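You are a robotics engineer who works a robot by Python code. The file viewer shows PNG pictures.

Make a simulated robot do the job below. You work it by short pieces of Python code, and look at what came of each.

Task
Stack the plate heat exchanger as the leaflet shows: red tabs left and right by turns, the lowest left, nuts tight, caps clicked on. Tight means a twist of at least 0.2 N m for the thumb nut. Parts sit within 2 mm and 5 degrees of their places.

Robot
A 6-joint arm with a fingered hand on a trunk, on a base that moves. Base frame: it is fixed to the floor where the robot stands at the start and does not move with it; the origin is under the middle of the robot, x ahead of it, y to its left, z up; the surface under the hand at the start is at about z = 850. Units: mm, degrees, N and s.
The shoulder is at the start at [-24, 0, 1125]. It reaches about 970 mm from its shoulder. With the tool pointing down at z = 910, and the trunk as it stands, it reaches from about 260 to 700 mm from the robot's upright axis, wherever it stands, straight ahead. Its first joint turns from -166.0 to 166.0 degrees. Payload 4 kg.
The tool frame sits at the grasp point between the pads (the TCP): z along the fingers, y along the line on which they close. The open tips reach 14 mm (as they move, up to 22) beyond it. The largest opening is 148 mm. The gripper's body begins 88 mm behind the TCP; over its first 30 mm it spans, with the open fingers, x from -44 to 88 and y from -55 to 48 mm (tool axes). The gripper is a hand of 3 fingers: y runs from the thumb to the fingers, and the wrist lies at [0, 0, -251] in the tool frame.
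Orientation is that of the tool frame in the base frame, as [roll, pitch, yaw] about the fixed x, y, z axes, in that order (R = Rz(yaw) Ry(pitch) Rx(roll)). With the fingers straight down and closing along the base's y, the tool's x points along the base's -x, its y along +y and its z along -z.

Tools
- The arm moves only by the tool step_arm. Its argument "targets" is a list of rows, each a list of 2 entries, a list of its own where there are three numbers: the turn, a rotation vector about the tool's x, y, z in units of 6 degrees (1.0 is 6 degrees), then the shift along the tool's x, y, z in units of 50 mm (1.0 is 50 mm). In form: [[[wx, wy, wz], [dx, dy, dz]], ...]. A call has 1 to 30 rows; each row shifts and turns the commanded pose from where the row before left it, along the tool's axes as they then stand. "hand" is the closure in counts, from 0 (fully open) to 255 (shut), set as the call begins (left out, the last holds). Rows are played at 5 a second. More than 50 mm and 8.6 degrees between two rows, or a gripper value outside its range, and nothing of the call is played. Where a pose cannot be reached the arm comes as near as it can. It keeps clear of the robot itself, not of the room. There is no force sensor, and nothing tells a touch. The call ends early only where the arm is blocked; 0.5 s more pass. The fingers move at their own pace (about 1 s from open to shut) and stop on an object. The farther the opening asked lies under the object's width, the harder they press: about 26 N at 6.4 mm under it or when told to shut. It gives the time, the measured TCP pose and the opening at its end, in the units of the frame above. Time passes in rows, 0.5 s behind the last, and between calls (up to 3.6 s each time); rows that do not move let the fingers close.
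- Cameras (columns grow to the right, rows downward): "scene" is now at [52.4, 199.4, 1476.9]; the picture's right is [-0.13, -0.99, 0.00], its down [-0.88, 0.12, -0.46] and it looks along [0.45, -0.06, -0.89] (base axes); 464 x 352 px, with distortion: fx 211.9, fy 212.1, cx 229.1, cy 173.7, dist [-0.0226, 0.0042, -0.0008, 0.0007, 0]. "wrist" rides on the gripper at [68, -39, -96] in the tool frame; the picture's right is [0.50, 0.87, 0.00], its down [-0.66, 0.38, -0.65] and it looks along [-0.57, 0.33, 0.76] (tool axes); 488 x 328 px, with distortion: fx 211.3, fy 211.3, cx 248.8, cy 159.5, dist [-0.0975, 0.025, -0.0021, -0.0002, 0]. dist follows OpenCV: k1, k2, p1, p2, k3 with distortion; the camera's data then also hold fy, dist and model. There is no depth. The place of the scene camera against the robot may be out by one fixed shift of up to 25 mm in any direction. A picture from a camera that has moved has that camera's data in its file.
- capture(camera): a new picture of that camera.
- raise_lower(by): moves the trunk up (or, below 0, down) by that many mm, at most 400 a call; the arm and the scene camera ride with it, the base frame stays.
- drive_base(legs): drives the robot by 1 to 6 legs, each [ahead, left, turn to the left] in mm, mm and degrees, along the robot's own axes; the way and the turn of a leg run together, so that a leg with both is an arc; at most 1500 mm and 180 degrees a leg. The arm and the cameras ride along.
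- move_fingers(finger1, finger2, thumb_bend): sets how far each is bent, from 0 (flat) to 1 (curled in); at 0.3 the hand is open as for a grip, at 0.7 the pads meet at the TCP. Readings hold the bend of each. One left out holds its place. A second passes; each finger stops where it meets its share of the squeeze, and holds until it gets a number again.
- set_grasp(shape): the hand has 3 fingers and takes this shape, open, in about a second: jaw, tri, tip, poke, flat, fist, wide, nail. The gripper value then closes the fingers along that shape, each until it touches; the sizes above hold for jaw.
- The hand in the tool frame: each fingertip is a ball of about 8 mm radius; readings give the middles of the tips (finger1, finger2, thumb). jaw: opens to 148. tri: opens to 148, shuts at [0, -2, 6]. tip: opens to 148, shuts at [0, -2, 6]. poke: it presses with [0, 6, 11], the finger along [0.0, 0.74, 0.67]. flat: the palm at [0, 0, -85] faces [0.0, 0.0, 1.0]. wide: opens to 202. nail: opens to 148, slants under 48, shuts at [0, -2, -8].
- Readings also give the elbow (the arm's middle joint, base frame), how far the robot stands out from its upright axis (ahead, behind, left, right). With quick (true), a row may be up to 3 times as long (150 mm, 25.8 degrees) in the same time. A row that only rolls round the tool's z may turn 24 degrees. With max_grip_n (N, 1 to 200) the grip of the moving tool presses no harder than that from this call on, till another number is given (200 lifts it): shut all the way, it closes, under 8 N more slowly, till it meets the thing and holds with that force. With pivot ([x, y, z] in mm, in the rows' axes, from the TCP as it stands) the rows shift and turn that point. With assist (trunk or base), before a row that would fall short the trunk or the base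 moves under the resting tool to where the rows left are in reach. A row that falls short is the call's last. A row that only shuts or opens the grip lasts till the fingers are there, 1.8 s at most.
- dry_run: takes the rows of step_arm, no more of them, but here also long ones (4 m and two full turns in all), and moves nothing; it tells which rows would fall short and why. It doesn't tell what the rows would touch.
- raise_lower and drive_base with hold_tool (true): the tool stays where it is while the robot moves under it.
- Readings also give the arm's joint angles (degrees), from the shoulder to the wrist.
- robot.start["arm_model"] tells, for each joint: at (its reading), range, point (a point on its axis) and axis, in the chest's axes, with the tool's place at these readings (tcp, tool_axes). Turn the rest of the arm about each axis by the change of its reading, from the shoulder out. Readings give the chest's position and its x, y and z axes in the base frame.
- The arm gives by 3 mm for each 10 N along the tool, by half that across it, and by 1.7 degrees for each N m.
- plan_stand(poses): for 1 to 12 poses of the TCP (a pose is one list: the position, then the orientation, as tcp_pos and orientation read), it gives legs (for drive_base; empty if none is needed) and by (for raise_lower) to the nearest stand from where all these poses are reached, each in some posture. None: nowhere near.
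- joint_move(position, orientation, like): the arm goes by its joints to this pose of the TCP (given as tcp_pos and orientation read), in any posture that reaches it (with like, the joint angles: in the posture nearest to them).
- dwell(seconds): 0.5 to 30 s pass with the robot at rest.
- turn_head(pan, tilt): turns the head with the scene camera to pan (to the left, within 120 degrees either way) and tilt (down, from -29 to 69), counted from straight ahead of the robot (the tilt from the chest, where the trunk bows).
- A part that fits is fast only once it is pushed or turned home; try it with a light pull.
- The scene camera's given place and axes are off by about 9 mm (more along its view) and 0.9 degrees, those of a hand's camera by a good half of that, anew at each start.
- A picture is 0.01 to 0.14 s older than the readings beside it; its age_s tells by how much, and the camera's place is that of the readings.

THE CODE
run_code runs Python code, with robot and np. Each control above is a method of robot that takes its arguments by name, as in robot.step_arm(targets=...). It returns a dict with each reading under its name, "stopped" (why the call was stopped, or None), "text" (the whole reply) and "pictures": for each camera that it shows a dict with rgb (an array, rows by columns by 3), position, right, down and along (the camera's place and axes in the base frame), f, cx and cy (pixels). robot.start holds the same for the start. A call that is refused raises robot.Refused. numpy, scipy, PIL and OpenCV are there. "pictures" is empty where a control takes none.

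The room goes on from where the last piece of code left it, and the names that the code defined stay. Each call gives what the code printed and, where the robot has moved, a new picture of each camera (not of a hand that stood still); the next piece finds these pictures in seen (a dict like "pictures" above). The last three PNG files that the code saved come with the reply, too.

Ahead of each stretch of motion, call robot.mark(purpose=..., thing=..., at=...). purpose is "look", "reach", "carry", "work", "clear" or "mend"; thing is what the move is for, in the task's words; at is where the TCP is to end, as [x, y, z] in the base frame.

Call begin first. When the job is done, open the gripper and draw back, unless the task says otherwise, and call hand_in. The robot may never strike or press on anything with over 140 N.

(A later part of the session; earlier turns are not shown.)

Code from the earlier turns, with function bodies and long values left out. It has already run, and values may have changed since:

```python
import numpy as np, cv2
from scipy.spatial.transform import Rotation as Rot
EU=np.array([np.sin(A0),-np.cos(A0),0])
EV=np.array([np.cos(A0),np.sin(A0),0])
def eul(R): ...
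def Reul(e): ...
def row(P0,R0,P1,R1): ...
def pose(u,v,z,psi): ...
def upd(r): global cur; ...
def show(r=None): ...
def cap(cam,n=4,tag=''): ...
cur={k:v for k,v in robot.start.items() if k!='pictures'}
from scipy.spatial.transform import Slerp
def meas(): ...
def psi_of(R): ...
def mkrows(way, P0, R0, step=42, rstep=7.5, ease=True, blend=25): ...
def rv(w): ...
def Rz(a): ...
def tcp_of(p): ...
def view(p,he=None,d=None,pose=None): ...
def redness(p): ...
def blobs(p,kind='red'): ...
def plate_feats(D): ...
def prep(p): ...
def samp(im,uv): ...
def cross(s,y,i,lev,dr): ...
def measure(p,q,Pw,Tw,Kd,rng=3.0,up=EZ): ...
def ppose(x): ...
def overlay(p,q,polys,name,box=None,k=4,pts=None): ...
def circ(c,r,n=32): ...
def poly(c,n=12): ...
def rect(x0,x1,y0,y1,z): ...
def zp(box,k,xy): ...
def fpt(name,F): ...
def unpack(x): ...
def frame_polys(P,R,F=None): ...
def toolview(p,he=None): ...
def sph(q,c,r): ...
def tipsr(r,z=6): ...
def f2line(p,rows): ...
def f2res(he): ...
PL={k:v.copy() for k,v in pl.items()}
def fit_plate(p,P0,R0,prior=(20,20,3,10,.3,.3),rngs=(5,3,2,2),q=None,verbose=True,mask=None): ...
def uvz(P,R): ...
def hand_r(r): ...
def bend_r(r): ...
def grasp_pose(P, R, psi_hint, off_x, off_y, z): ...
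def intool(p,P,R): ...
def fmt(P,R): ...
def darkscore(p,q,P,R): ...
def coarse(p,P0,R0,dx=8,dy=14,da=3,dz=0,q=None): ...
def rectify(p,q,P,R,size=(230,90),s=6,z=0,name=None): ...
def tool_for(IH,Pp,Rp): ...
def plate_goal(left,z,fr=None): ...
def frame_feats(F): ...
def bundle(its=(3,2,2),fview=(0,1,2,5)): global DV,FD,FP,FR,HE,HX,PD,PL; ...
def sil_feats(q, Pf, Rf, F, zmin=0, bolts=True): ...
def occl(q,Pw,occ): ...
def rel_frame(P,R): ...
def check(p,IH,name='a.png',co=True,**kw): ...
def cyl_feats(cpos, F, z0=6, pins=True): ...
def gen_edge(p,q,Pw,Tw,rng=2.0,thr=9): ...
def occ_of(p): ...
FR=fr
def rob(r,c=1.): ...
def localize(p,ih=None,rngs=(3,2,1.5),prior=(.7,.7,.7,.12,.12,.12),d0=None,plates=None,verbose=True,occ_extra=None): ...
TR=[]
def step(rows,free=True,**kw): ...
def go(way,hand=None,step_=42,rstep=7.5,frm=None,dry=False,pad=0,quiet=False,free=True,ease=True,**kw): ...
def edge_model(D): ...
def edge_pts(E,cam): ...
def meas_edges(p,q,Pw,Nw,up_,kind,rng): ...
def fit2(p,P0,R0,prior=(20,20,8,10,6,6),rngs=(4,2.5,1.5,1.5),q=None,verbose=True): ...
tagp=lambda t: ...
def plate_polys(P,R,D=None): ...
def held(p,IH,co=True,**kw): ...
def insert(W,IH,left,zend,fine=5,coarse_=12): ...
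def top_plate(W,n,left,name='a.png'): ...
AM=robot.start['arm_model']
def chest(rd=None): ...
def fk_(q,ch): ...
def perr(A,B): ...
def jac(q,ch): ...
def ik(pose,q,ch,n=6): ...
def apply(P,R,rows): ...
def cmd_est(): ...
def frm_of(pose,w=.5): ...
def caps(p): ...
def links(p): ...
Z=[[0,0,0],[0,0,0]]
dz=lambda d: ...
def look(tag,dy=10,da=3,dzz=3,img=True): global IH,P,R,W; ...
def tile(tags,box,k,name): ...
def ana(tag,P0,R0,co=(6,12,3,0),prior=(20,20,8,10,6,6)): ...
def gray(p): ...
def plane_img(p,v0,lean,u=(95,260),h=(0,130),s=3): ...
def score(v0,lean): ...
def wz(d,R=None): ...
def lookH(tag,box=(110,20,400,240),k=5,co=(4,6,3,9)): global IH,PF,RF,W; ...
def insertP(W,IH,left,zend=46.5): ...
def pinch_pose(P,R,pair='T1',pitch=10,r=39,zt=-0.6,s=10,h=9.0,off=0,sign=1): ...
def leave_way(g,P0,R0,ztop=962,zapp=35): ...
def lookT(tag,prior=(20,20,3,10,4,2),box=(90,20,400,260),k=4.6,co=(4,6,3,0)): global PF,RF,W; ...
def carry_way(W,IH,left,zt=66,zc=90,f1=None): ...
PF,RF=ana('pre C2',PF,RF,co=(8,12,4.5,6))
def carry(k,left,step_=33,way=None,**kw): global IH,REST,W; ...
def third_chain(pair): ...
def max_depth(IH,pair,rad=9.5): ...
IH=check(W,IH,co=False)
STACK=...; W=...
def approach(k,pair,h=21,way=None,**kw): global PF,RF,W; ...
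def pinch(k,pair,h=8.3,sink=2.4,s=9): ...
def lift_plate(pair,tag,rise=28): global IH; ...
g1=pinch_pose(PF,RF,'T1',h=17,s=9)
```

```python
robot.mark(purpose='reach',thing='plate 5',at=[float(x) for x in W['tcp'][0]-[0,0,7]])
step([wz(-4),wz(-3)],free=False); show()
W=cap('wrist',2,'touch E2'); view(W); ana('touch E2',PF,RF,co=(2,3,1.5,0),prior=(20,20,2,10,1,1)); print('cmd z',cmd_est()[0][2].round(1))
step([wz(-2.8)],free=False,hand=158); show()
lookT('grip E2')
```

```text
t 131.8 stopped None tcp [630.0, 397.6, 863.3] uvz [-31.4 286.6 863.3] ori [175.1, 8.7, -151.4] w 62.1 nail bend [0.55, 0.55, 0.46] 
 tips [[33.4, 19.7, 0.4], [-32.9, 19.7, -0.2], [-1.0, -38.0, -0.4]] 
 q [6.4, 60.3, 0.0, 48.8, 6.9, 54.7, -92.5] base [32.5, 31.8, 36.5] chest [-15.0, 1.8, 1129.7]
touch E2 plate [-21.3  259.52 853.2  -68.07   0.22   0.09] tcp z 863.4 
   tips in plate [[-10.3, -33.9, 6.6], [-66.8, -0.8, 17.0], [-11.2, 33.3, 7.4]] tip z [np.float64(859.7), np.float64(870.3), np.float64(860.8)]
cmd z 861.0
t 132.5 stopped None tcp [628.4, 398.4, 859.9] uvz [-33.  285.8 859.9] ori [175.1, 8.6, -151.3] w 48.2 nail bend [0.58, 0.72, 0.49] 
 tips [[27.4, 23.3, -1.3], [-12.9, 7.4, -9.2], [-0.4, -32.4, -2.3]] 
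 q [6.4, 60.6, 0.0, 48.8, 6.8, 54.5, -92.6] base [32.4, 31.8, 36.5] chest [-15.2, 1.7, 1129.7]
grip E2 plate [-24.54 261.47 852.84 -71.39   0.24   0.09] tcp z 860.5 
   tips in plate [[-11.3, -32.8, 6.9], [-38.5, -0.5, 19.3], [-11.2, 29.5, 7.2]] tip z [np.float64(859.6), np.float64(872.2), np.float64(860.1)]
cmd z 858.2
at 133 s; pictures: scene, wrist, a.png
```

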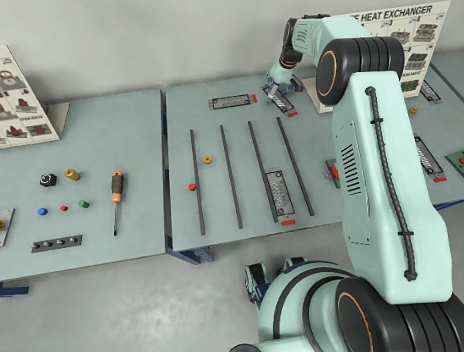

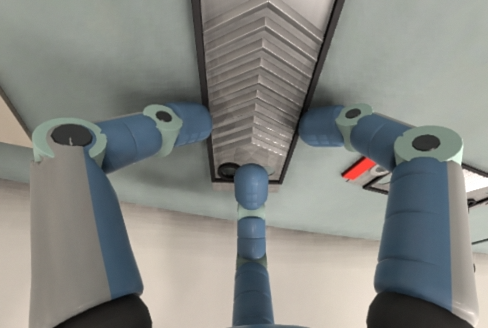

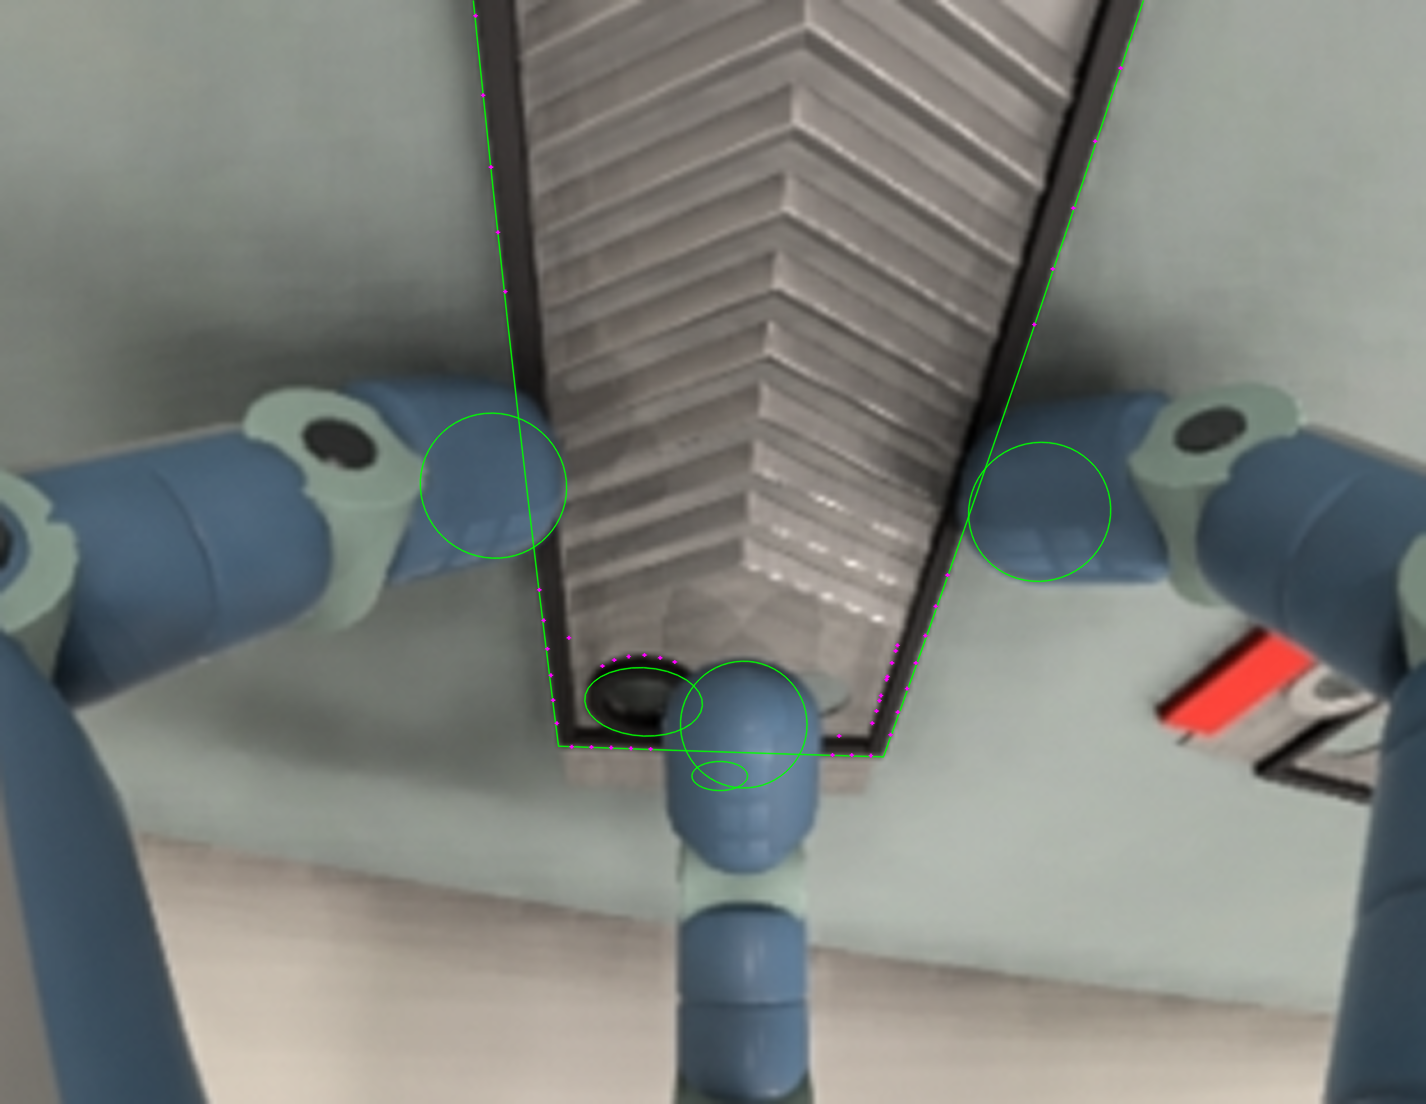

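```python
step([wz(-1.2)],free=False,hand=195,max_grip_n=10); show()
W=cap('wrist',2,'grip E3'); view(W); PF,RF=ana('grip E3',PF,RF,co=(2,3,1.5,0),prior=(20,20,3,10,4,2))
Pt,Rt=W['tcp']; tp=[RF.T@(Pt+Rt@np.array(c)-PF) for c in cur['fingertips']]
if tp[0][2]<9 and tp[2][2]<9 and abs(tp[0][1])>28 and abs(tp[2][1])>28: lift_plate('T1','lift E')
```

```text
t 133.2 stopped None tcp [626.7, 397.7, 857.1] uvz [-33.5 284.1 857.1] ori [175.0, 8.7, -151.5] w 46.2 nail bend [0.58, 0.69, 0.44] 
 tips [[29.1, 21.5, -5.6], [-19.0, 11.3, -11.3], [0.2, -35.4, -5.9]] 
 q [6.5, 60.7, 0.0, 49.0, 7.0, 54.1, -92.7] base [32.5, 31.8, 36.5] chest [-14.9, 1.9, 1129.7]
grip E3 plate [-25.04 259.21 853.88 -70.64   0.28   0.45] tcp z 857.6 
   tips in plate [[-9.8, -31.7, 6.8], [-46.3, -0.3, 18.3], [-9.2, 32.1, 6.2]] tip z [np.float64(860.6), np.float64(872.6), np.float64(860.3)]
t 134.9 stopped None tcp [628.0, 400.2, 876.3] uvz [-34.7 286.6 876.3] ori [179.9, 0.6, -152.8] w 46.4 nail bend [0.57, 0.69, 0.43] 
 tips [[31.2, 20.7, -4.8], [-19.0, 11.3, -11.3], [-0.3, -36.0, -4.9]] 
 q [4.7, 75.3, 0.0, 14.6, 0.7, 82.0, -85.7] base [32.4, 31.8, 36.5] chest [-14.9, 1.9, 1129.7]
lift E plate [-25.86 260.13 874.07 -69.61   0.35  -0.05] tcp z 876.2 
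   tips in plate [[-11.5, -32.4, 6.9], [-50.1, 1.0, 13.7], [-10.2, 32.4, 6.8]] tip z [np.float64(880.7), np.float64(887.7), np.float64(881.0)]
lift E [('F', 127, 54.8, -21.1), ('F', 436, 65.5, -51.8), ('T', 107, 55.5, -17.8), ('T', 723, 64.6, -50.5)]
at 135 s; pictures: scene, wrist, a.png
```

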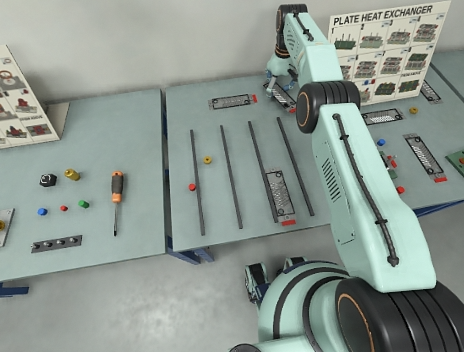

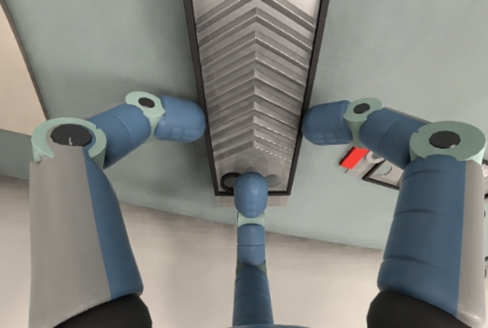

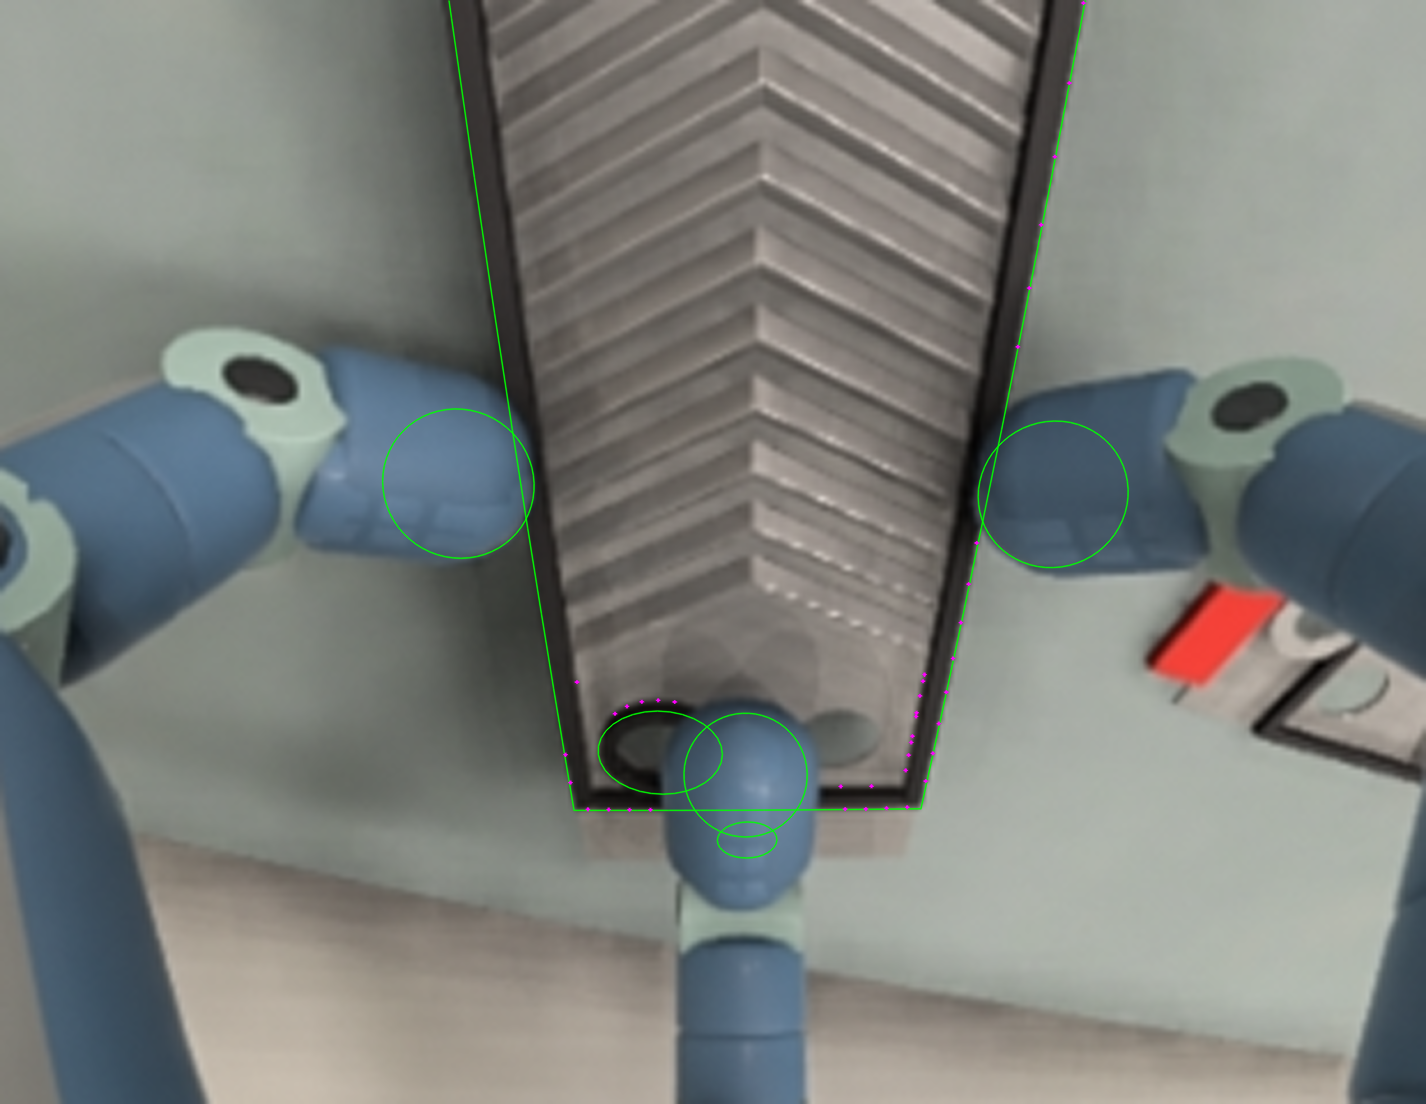

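```python
print(cur['text'][:400])
TR.clear(); TR0=W['tcp']
def carry_way(W,IH,left,zt=66,zc=90,f1=None,r1=None):
    Pt,Rt=W['tcp']; P,R=Pt+Rt@IH[0],Rt@IH[1]; Pg,Rg=plate_goal(left,zt); sl=Slerp([0,1],Rot.from_matrix([R,Rg])); way=[]
    D=np.linalg.norm((Pg-P)[:2]); zc_=ppose(FR)[0][2]+zc
    f1=f1 or max(min(.3,45/D),1-290/D); f2=1-min(.15,22/D); r1=f1 if r1 is None else r1
    for f,z,fr in [(f1*.35,P[2]+(zc_-P[2])*.45,r1*.2),(f1,zc_,r1),(f2,zc_,1),(1,zc_-9,1),(1,Pg[2],1)]:
        X=P+(Pg-P)*f; X[2]=z; way.append(tool_for(IH,X,sl(fr).as_matrix()))
    return way
carry('E',True,f1=.35,r1=.15)
```

```text
time_s: 134.9
tcp_pos: [628.0, 400.2, 876.3]
orientation: [179.9, 0.6, -152.8]
gripper_width: 46.4
shape: nail
bend: [0.57, 0.69, 0.43]
fingertips: [[31.2, 20.7, -4.8], [-19.0, 11.3, -11.3], [-0.3, -36.0, -4.9]]
joint angles: [4.7, 75.3, 0.0, 14.6, 0.7, 82.0, -85.7]
elbow: [328.0, 219.7, 1135.2]
out of reach, approached as far as the arm can: row 7 (row 7: the arm is stretched; short by 3.0 mm and
25 every row is in reach
t 140.2 stopped None tcp [451.8, -5.1, 933.2] uvz [182.9 -98.  933.2] ori [179.5, 0.3, 97.4] w 46.9 nail bend [0.56, 0.69, 0.48] 
 tips [[31.8, 19.3, -3.8], [-19.0, 11.3, -11.3], [0.0, -35.6, -6.1]] 
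 q [40.1, 21.4, 0.0, 116.5, 7.9, 36.1, -17.4] base [32.5, 31.8, 36.5] chest [-14.7, 2.0, 1129.7]
 err uvz [ 0.25 -0.63  0.85] rot [ 0.19 -0.03  0.11]
fit2 n 47 inl 47 med 0.08 d [-0.11 -0.1  -0.07 -0.13  0.68  0.56] sd [0.23 0.05 0.14 0.05 0.27 0.18]
in hand [ 25.29 -12.65   2.06 -32.28  -2.52   3.91] world [ 154.56  -96.75  930.74 -177.31    2.36    4.37]
loc d [ 0.32 -0.25  0.5  -0.01 -0.06 -0.04] sd [0.19 0.18 0.4  0.09 0.09 0.08] {'fr': (2, 0.28), 'G': (28, 0.12), 'cyl': (15, 0.76), 'H': (43, 0.08)}
plate in frame [ 0.37 -0.16 67.04] holes off L [ 0.67 -3.22 60.79] R [ 0.07  2.9  73.29] roll 2.16
E at tips [('F', 115, 55.6, -20.4), ('F', 409, 65.7, -51.8), ('T', 123, 54.6, -18.1), ('T', 180, 19.0, -68.3)]
at 140 s; pictures: scene, wrist, a.png
```

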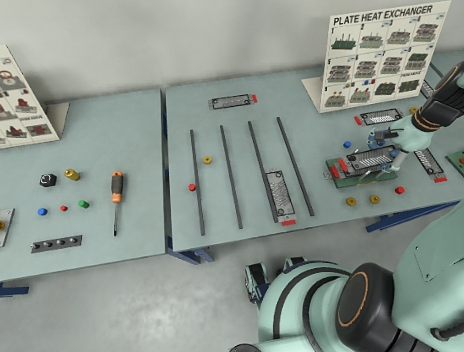

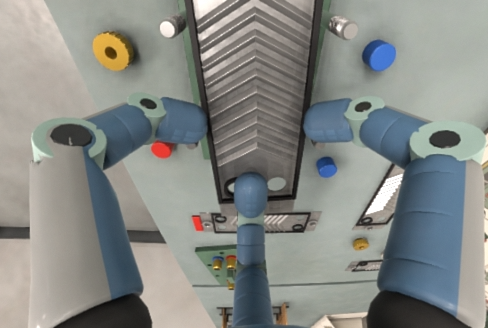

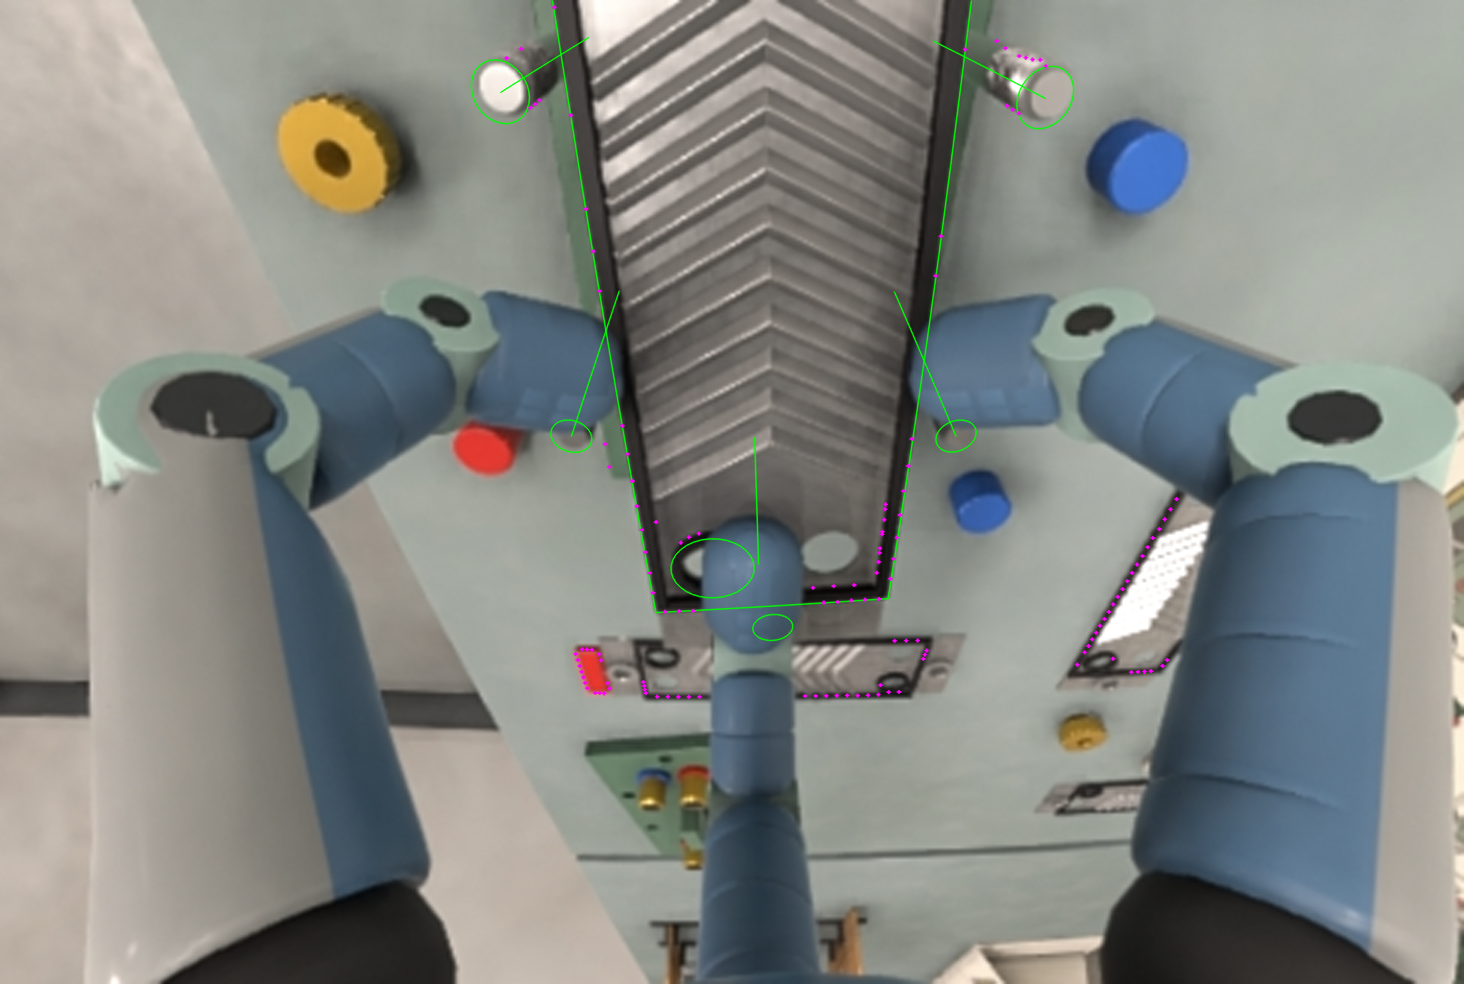

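```python
def to_z(z,left,tag,step_=7,rs=2,co=False,dv=0,du=0):
    global W,IH
    Pg,Rg=plate_goal(left,z); a=tool_for(IH,Pg+EV*dv+EU*du,Rg)
    robot.mark(purpose='carry',thing='plate %d'%(STACK//4+1),at=[float(x) for x in a[0]])
    step(mkrows([a],*W['loc'],step=step_,rstep=rs,ease=False)+[Z]); print(cur['time_s'],cur['fingertips'])
    W=cap('wrist',4,tag); IH=check(W,IH,co=co)
to_z(59.5,True,'E at 59')
```

```text
141.2 [[31.8, 19.3, -3.8], [-19.0, 11.3, -11.3], [0.0, -35.6, -6.1]]
fit2 n 50 inl 47 med 0.11 d [ 0.05 -0.02  0.22 -0.07  0.08 -0.12] sd [0.23 0.05 0.15 0.05 0.27 0.19]
in hand [ 25.36 -12.66   1.84 -32.21  -2.6    3.79] world [ 154.32  -95.66  924.27 -179.52    0.3     0.02]
loc d [ 0.2  -0.79 -0.39  0.05  0.06 -0.08] sd [0.11 0.13 0.38 0.08 0.09 0.08] {'fr': (4, 0.27), 'G': (23, 0.05), 'cyl': (30, 0.48), 'H': (58, 0.2)}
plate in frame [ 0.49  0.53 59.73] holes off L [ 0.49  0.62 59.82] R [ 0.49  0.43 59.64] roll 0.31
at 141 s; pictures: scene, wrist, a.png
```

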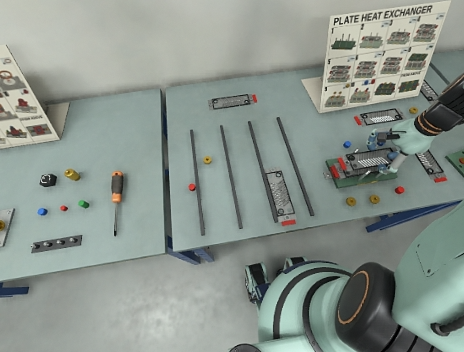

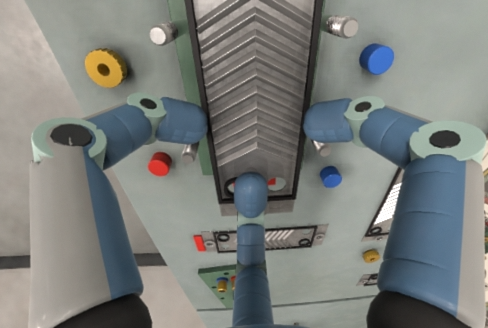

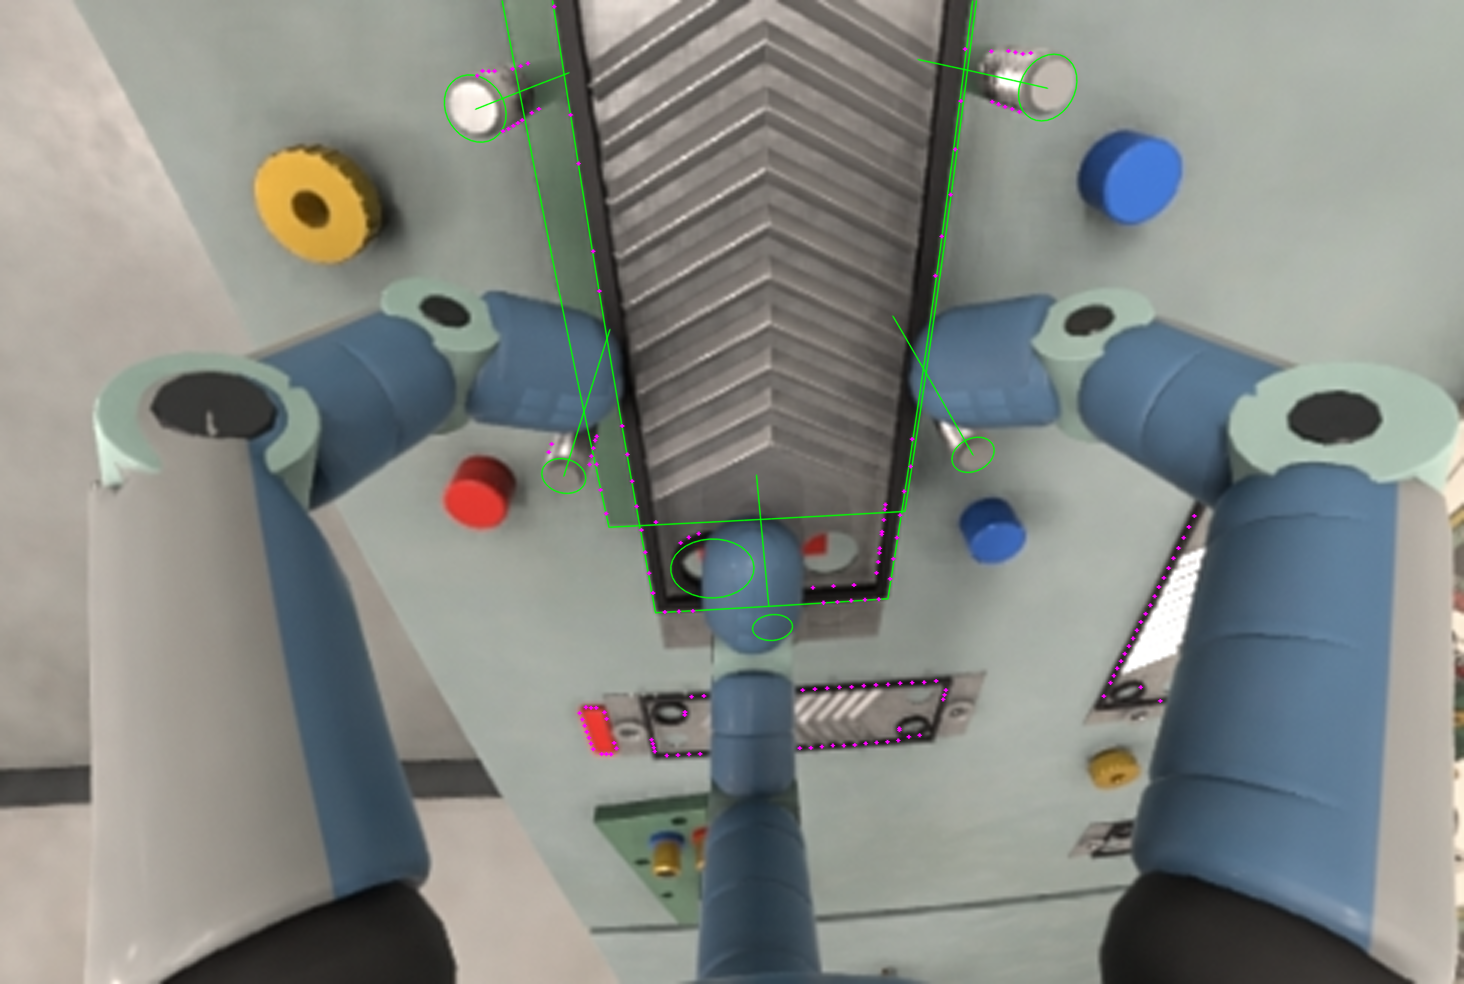

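```python
def eyes():
    P,R=W['loc'][0]+W['loc'][1]@IH[0],W['loc'][1]@IH[1]; Pq,Rq=ppose(FR)
    return [Rq.T@(P+R@[x,0,0]-Pq) for x in (-81,81)]
def release(k,pair,left):
    global W,STACK
    n=STACK//4+1; robot.mark(purpose='clear',thing='plate %d'%n,at=cur['tcp_pos'])
    kw={'T1':dict(finger1=.5,thumb_bend=.5),'T2':dict(finger2=.5,thumb_bend=.5),'12':dict(finger1=.5,finger2=.5)}[pair]
    upd(robot.move_fingers(**kw)); show()
    W=cap('wrist',4,k+' released'); STACK+=4; localize(W); top_plate(W,n,left)
def seat(k,pair,left):
    d=max_depth(IH,pair)
    to_z(54.4-min(d-.5,14),left,k+' on pins',step_=4.5,du=.3,dv=.25)
    hs=eyes()
    if all(h[2]<51.5 and abs(h[1])<1.6 for h in hs): release(k,pair,left)
seat('E','T1',True)
```

```text
chain in plate [[-51.1, 3.8, 9.6], [-73.1, 4.6, 15.8], [-92.6, 6.4, 43.7]] max pin height 10.0
142.3 [[31.8, 19.3, -3.8], [-19.0, 11.3, -11.3], [0.0, -35.6, -6.1]]
fit2 n 38 inl 38 med 0.09 d [ 0.11  0.03 -0.23  0.02  0.03  0.29] sd [0.23 0.05 0.18 0.06 0.27 0.19]
in hand [ 25.42 -12.75   2.08 -32.23  -2.63   4.09] world [ 153.6   -96.29  908.72 -179.55   -0.04    0.32]
loc d [ 0.22 -1.05 -0.41  0.04  0.01  0.02] sd [0.08 0.08 0.32 0.07 0.08 0.06] {'fr': (10, 0.08), 'G': (14, 0.06), 'cyl': (40, 0.29), 'H': (60, 0.17)}
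plate in frame [-0.02 -0.28 44.14] holes off L [-0.02 -0.27 43.74] R [-0.02 -0.29 44.55] roll -0.06
t 143.5 stopped None tcp [451.5, -5.1, 910.1] uvz [182.8 -98.3 910.1] ori [179.6, -4.5, 95.4] w 48.1 fingers bend [0.54, 0.69, 0.49] 
 tips [[33.6, 20.2, -0.2], [-19.0, 11.3, -11.3], [-0.2, -32.5, -6.3]] 
 q [42.6, 25.0, 0.0, 116.4, 17.2, 34.8, -25.8] base [32.5, 31.8, 36.5] chest [-14.9, 1.9, 1129.7]
loc d [-0.61 -0.35 -0.69  0.15 -0.05  0.04] sd [0.08 0.08 0.3  0.07 0.08 0.07] {'fr': (12, 0.2), 'G': (9, 0.12), 'cyl': (39, 0.2), 'H': (59, 0.2)}
fit2 n 36 inl 36 med 0.06 d [-0.35  0.43  0.63  0.39  0.11  0.36] sd [0.31 0.14 0.78 0.15 0.36 0.59]
plate in frame [ 0.35 -0.43 18.48] holes off L [ 0.35 -0.98 17.97] R [ 0.35  0.12 18.99] roll 0.11
at 143 s; pictures: scene, wrist, a.png
```

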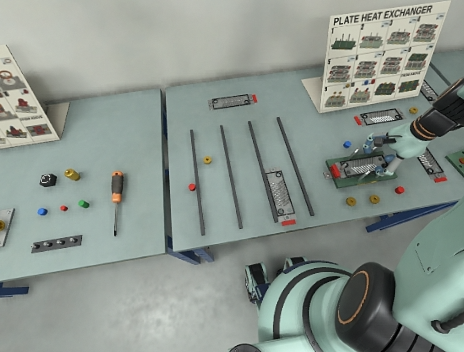

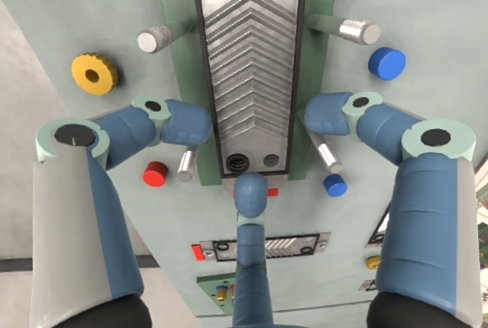

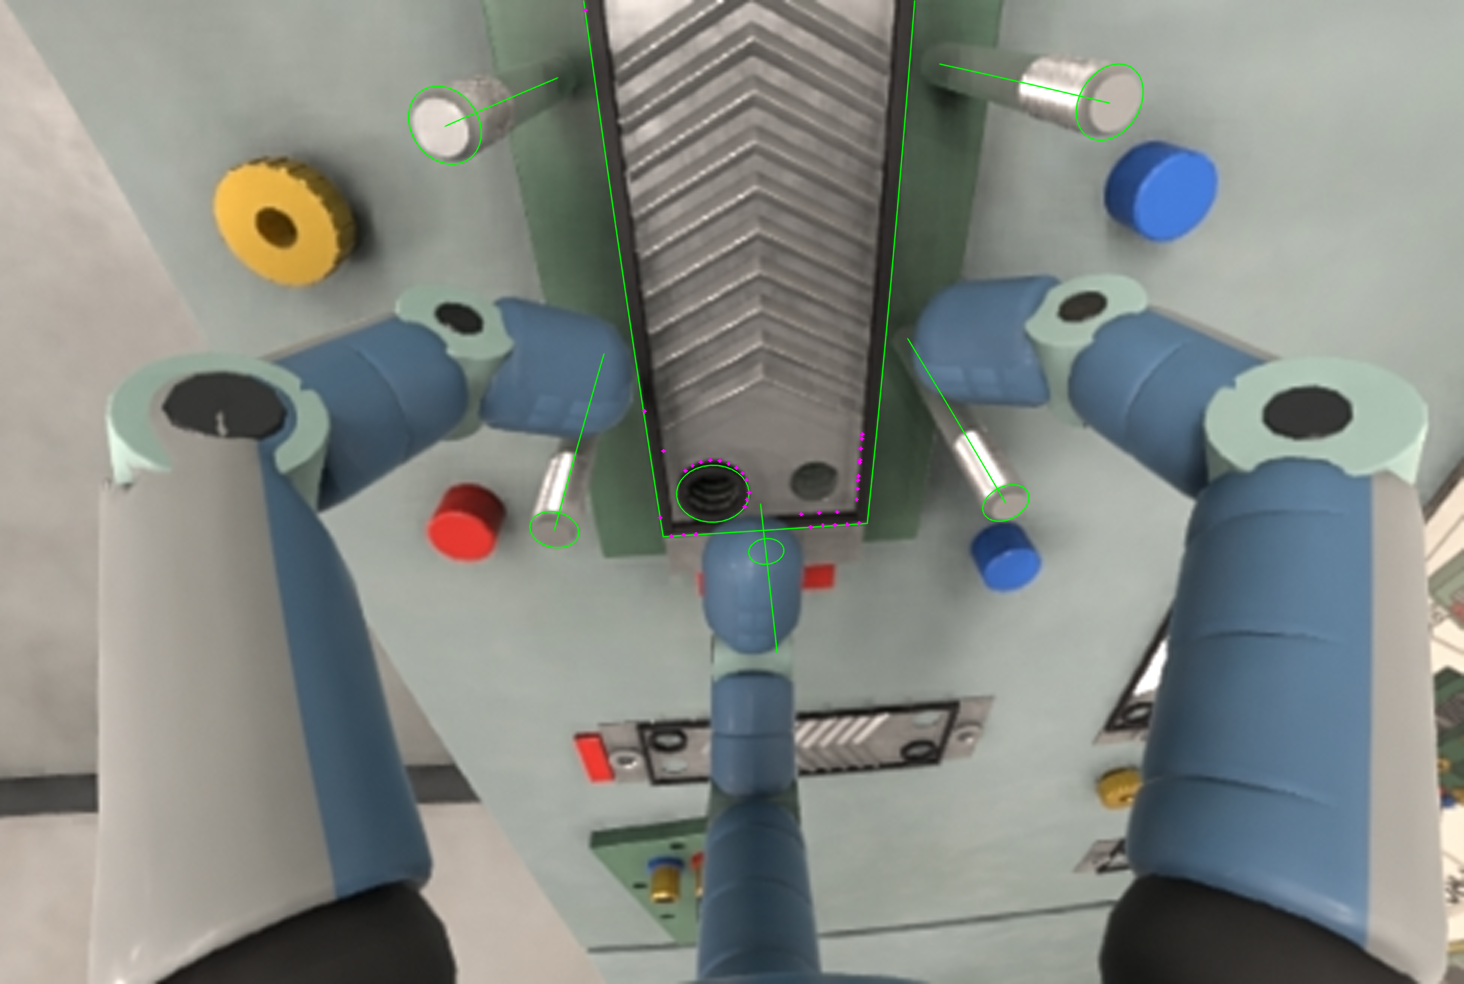

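```python
ch=(np.array(cur['chest position']),np.array(cur['chest axes']).T); q0=cur['joint angles']
for h,p_ in ((21,10),(8,10),(3,10)):
    g=pinch_pose(*ppose(PL['D']),'T2',h=h,s=9,pitch=p_); q=ik(g,[-10,58,0,54,10,69,-25],ch,n=30); print(h,q.round(1),perr(g,fk_(q,ch)).round(1))
print(AM); print(cur['text'])
```

```text
21 [ -8.3  69.9   0.   27.    9.1  74.4 -24.3] [ 0. -0. -0.  0.  0.  0.]
8 [ -8.3  71.    0.   26.7   9.2  73.5 -24.5] [ 0. -0. -0.  0.  0.  0.]
3 [ -8.3  71.5   0.   26.5   9.2  73.2 -24.5] [ 0. -0. -0.  0.  0.  0.]
{'at': [19.84, -9.21, 0.0, 106.88, 2.66, 75.17, -110.35], 'range': [[-164.0, 164.0], [-84.0, 118.0], [0.0, 0.0], [2.0, 147.0], [-164.0, 164.0], [-115.0, 115.0], [-172.0, 172.0]], 'point': [[30.0, 0.0, -167.5], [30.0, 0.0, 0.0], [13.1, 6.1, 110.9], [9.0, 7.6, 375.7], [116.8, -31.3, 398.6], [335.9, -110.4, 367.2], [345.2, -110.4, 297.8]], 'axis': [[0.0, 0.0, -1.0], [0.3393, 0.9407, 0.0], [0.0, 0.0, 0.0], [0.3393, 0.9407, 0.0], [0.9322, -0.3363, -0.1335], [0.3448, 0.9376, 0.046], [0.1325, -0.0001, -0.9912]], 'slides': [False, False, False, False, False, False, False], 'tcp': [369.1, -110.4, 118.7], 'tool_axes': [[-0.9912, 0.0001, -0.1325], [0.0001, 1.0, -0.0001], [0.1325, -0.0001, -0.9912]]}
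time_s: 143.5
tcp_pos: [451.5, -5.1, 910.1]
orientation: [179.6, -4.5, 95.4]
gripper_width: 48.1
shape: fingers
bend: [0.54, 0.69, 0.49]
fingertips: [[33.6, 20.2, -0.2], [-19.0, 11.3, -11.3], [-0.2, -32.5, -6.3]]
joint angles: [42.6, 25.0, 0.0, 116.4, 17.2, 34.8, -25.8]
elbow: [233.4, 18.8, 1427.0]
trunk travel left (down, up): [-275.0, 42.0]
robot x, y, heading: [32.5, 31.8, 36.5]
stands out: [388.0, 278.0, 342.0, 358.0]
chest position: [-14.9, 1.9, 1129.7]
chest axes: [[0.799, 0.5867, -0.1322], [-0.5919, 0.806, 0.0], [0.1066, 0.0783, 0.9912]]
head pan, tilt: [-7.6, 62.7]
at 143 s; pictures: none, as the robot has not moved
```

```python
def approach(k,pair,h=19,way=None,pad=1,**kw):
    global W,PF,RF
    PF,RF=ppose(PL[k]); g=pinch_pose(PF,RF,pair,h=h,s=9,**kw); f=cmd_est()
    print('cmd-meas',perr(meas(),f).round(2))
    way=way or leave_way(g,*f)
    robot.mark(purpose='reach',thing='plate %d'%(STACK//4+1),at=[float(x) for x in g[0]])
    rows=mkrows(way,*f); t=robot.dry_run(targets=rows[:30])['text'].split('\n')[0]; print(len(rows),t)
    if 'every row' not in t: return
    go(way,frm=f,hand=148,max_grip_n=200,pad=pad)
    W=cap('wrist',4,'pre '+k); q=view(W); Pt,Rt=W['tcp']
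    PF,RF=ana('pre '+k,PF,RF,co=(6,9,3,0),prior=(20,20,2,10,1,1))
    overlay(W,q,plate_polys(PF,RF)+[sph(q,Pt+Rt@c,8) for c in cur['fingertips']],'a.png',k=3,pts=W['m'])
approach('D','T2')
```

```text
cmd-meas [ 0.06 -0.16  1.27 -0.06 -0.13  0.03]
16 every row is in reach
t 147.3 stopped None tcp [496.5, 556.3, 874.0] uvz [-238.5  275.5  874. ] ori [175.1, -8.8, 156.8] w 62.0 nail bend [0.54, 0.54, 0.45] 
 tips [[33.6, 20.2, -0.2], [-33.4, 21.3, 0.3], [1.0, -38.8, -0.2]] 
 q [-8.3, 70.1, 0.0, 26.5, 9.2, 74.9, -24.4] base [32.4, 31.8, 36.5] chest [-14.9, 1.8, 1129.7]
 err uvz [2.51 0.21 1.61] rot [-0.07  0.19 -0.03]
pre D plate [-212.55  275.31  852.48    0.51    0.01   -0.25] tcp z 873.7 
   tips in plate [[-64.9, 1.1, 28.5], [-7.9, 34.5, 17.6], [-8.7, -34.7, 18.4]] tip z [np.float64(880.7), np.float64(870.1), np.float64(870.8)]
at 147 s; pictures: scene, wrist, a.png
```

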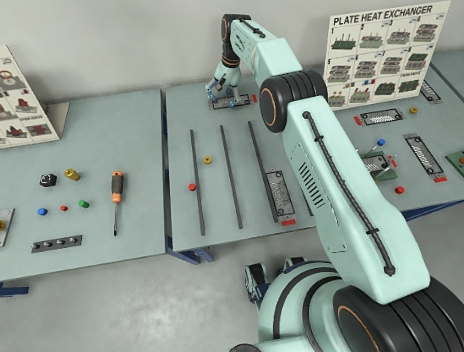

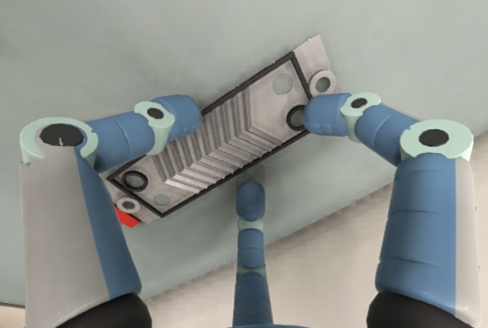

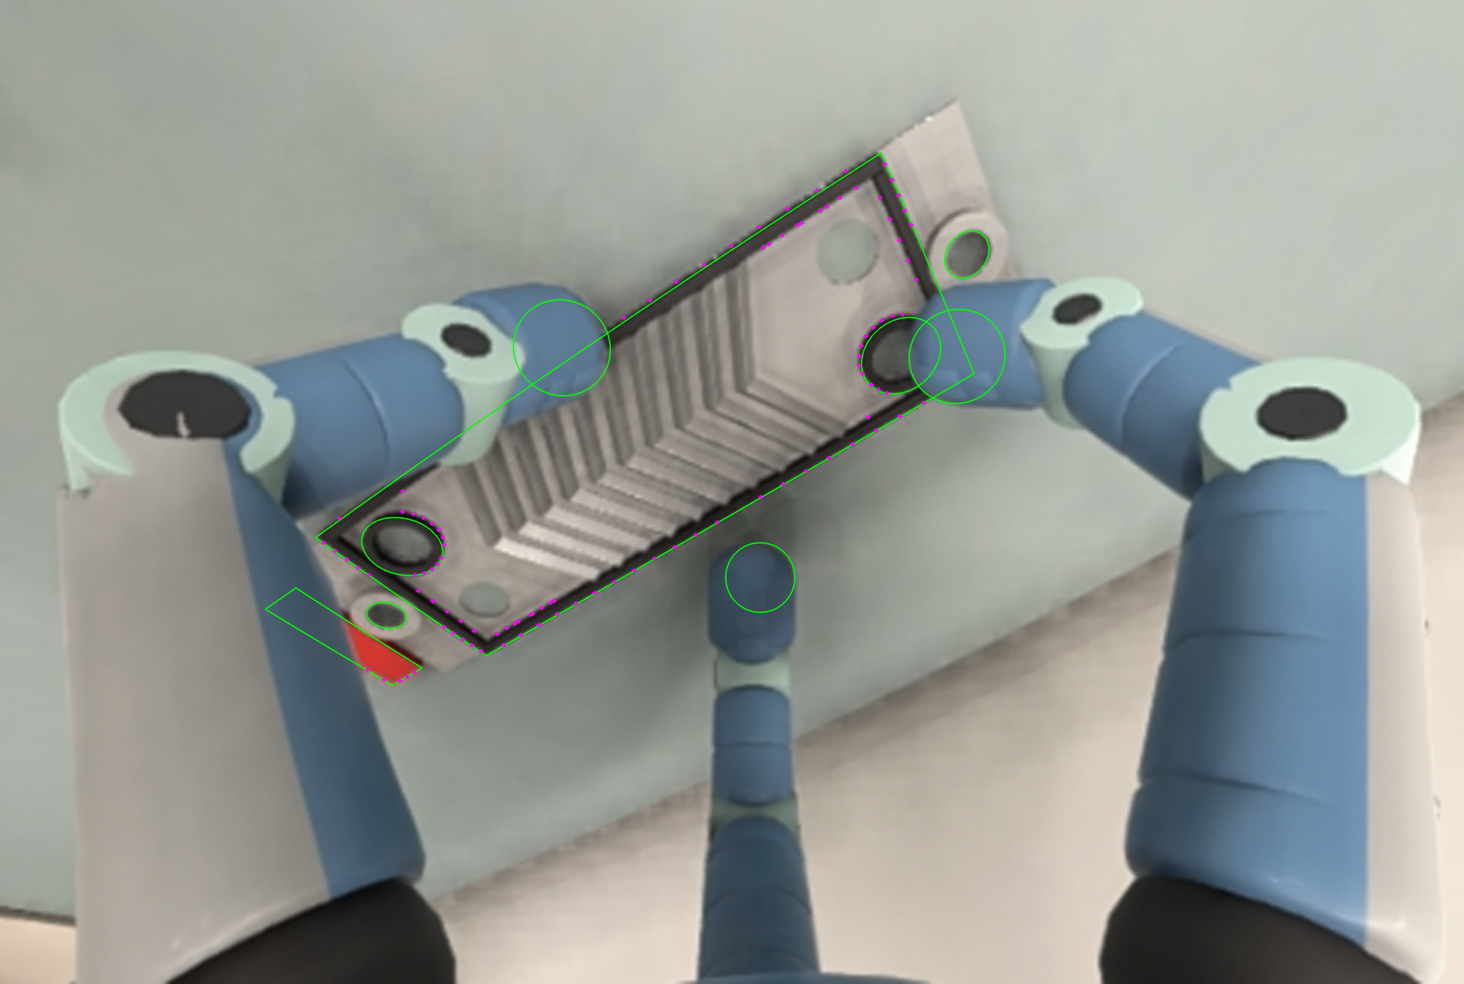

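```python
PI={'T1':(0,2),'T2':(1,2),'12':(0,1)}
def peek(tag,pair,n=3,prior=(20,20,3,10,4,2)):
    global W,PF,RF
    W=cap('wrist',n,tag); q=view(W); PF,RF=ana(tag,PF,RF,co=(4,4.5,3,0),prior=prior); Pt,Rt=W['tcp']
    overlay(W,q,plate_polys(PF,RF)+[sph(q,Pt+Rt@c,8) for c in cur['fingertips']],'a.png',box=(90,20,400,260),k=4.6,pts=W['m'])
    tp=np.array([RF.T@(Pt+Rt@np.array(cur['fingertips'][i])-PF) for i in PI[pair]]); return tp
def lift_plate(pair,tag,rise=28,shift=(0,0),pitch=-2):
    global IH
    IH=intool(W,PF,RF); P0,R0=cmd_est(); sh=shift[0]*EU+shift[1]*EV+[0,0,rise]
    a=RF[:,0].copy(); a[2]=0; Rl=Rz(np.degrees(np.arctan2(a[1],a[0])))
    g=pinch_pose(PF+sh,Rl,pair,pitch=pitch,r=36.3,zt=-5.5,s=11,h=8.5); a1=(P0+RF[:,2]*9,R0)
    robot.mark(purpose='carry',thing='plate %d'%(STACK//4+1),at=[float(x) for x in g[0]])
    rows=mkrows([a1],P0,R0,step=3.1,ease=False)+mkrows([g],*a1,step=9,rstep=3.2,ease=False)
    t=robot.dry_run(targets=rows)['text'].split('\n')[0]; print(t)
    if 'every row' not in t: return
    r=step(rows); show()
    IH=(g[1].T@(PF+sh-g[0]),g[1].T@Rl)
    lookH(tag,box=(90,20,400,260),k=4.6,co=(4,6,3,6))
def pinch(k,pair,h=7.3,s=9,**kw):
    g=pinch_pose(PF,RF,pair,h=h,s=s,zt=0); g1=pinch_pose(PF,RF,pair,h=16,s=s,zt=0)
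    robot.mark(purpose='reach',thing='plate %d'%(STACK//4+1),at=[float(x) for x in g[0]])
    step(mkrows([g1],*W['tcp'],step=8,rstep=3,ease=False)+mkrows([g],*g1,step=4.5,ease=False),free=False)
    tp=peek('touch '+k,pair,prior=(20,20,2,10,1,1)); print('goal z',g[0][2].round(1))
    if not (tp[:,2].mean()<8.3 and np.abs(tp[:,1]).min()>31.3): print('NOT SEATED'); return
    step([wz(-2.8)],free=False,hand=158); tp=peek('grip '+k,pair)
    if not (tp[:,2].max()<9 and np.abs(tp[:,1]).min()>27): print('NOT CAUGHT'); return
    step([wz(-1.2)],free=False,hand=195,max_grip_n=10); tp=peek('hold '+k,pair)
    if not (tp[:,2].max()<8.6 and np.abs(tp[:,1]).min()>29): print('NOT HELD'); return
    lift_plate(pair,'lift '+k,**kw)
pinch('D','T2',shift=(4,-18))
```

```text
touch D plate [-212.57  275.53  854.48    0.55   -0.     -0.27] tcp z 864.0 
   tips in plate [[-66.9, 1.1, 16.9], [-10.3, 35.4, 6.2], [-10.2, -33.8, 6.5]] tip z [np.float64(871.0), np.float64(860.6), np.float64(860.9)]
goal z 860.9
grip D plate [-216.88  277.45  853.21    4.82   -0.21   -0.32] tcp z 860.5 
   tips in plate [[-38.4, 1.6, 18.7], [-9.7, 31.5, 7.0], [-10.1, -29.1, 7.2]] tip z [np.float64(871.7), np.float64(860.1), np.float64(860.5)]
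hold D plate [-217.07  277.05  853.18    5.36   -0.08   -0.31] tcp z 856.6 
   tips in plate [[-44.5, 2.0, 16.8], [-9.3, 32.7, 6.5], [-8.7, -32.0, 6.2]] tip z [np.float64(869.8), np.float64(859.6), np.float64(859.4)]
every row is in reach
t 151.5 stopped None tcp [477.5, 546.7, 881.1] uvz [-242.3  254.6  881.1] ori [-179.3, 1.6, 162.4] w 46.6 nail bend [0.68, 0.57, 0.44] 
 tips [[19.0, 10.7, -9.5], [-31.1, 20.2, -5.3], [0.8, -35.9, -4.9]] 
 q [-12.9, 64.0, 0.0, 37.7, -3.6, 71.0, -22.1] base [32.4, 31.8, 36.5] chest [-15.0, 1.9, 1129.7]
lift D plate [-214.47  257.91  880.91    5.53   -0.3    -0.6 ] tcp z 881.4 
   tips in plate [[-50.0, -0.7, 9.9], [-11.1, 32.4, 6.7], [-10.9, -32.1, 5.8]] tip z [np.float64(890.3), np.float64(887.4), np.float64(886.8)]
lift D [('F', 84, 3.3, -60.0), ('F', 100, 43.4, -18.3), ('F', 336, 60.7, -47.8), ('T', 109, 50.0, -34.2), ('T', 110, 55.8, -18.1), ('T', 236, 55.0, -50.2), ('T', 716, 64.9, -50.7)]
at 152 s; pictures: scene, wrist, a.png
```

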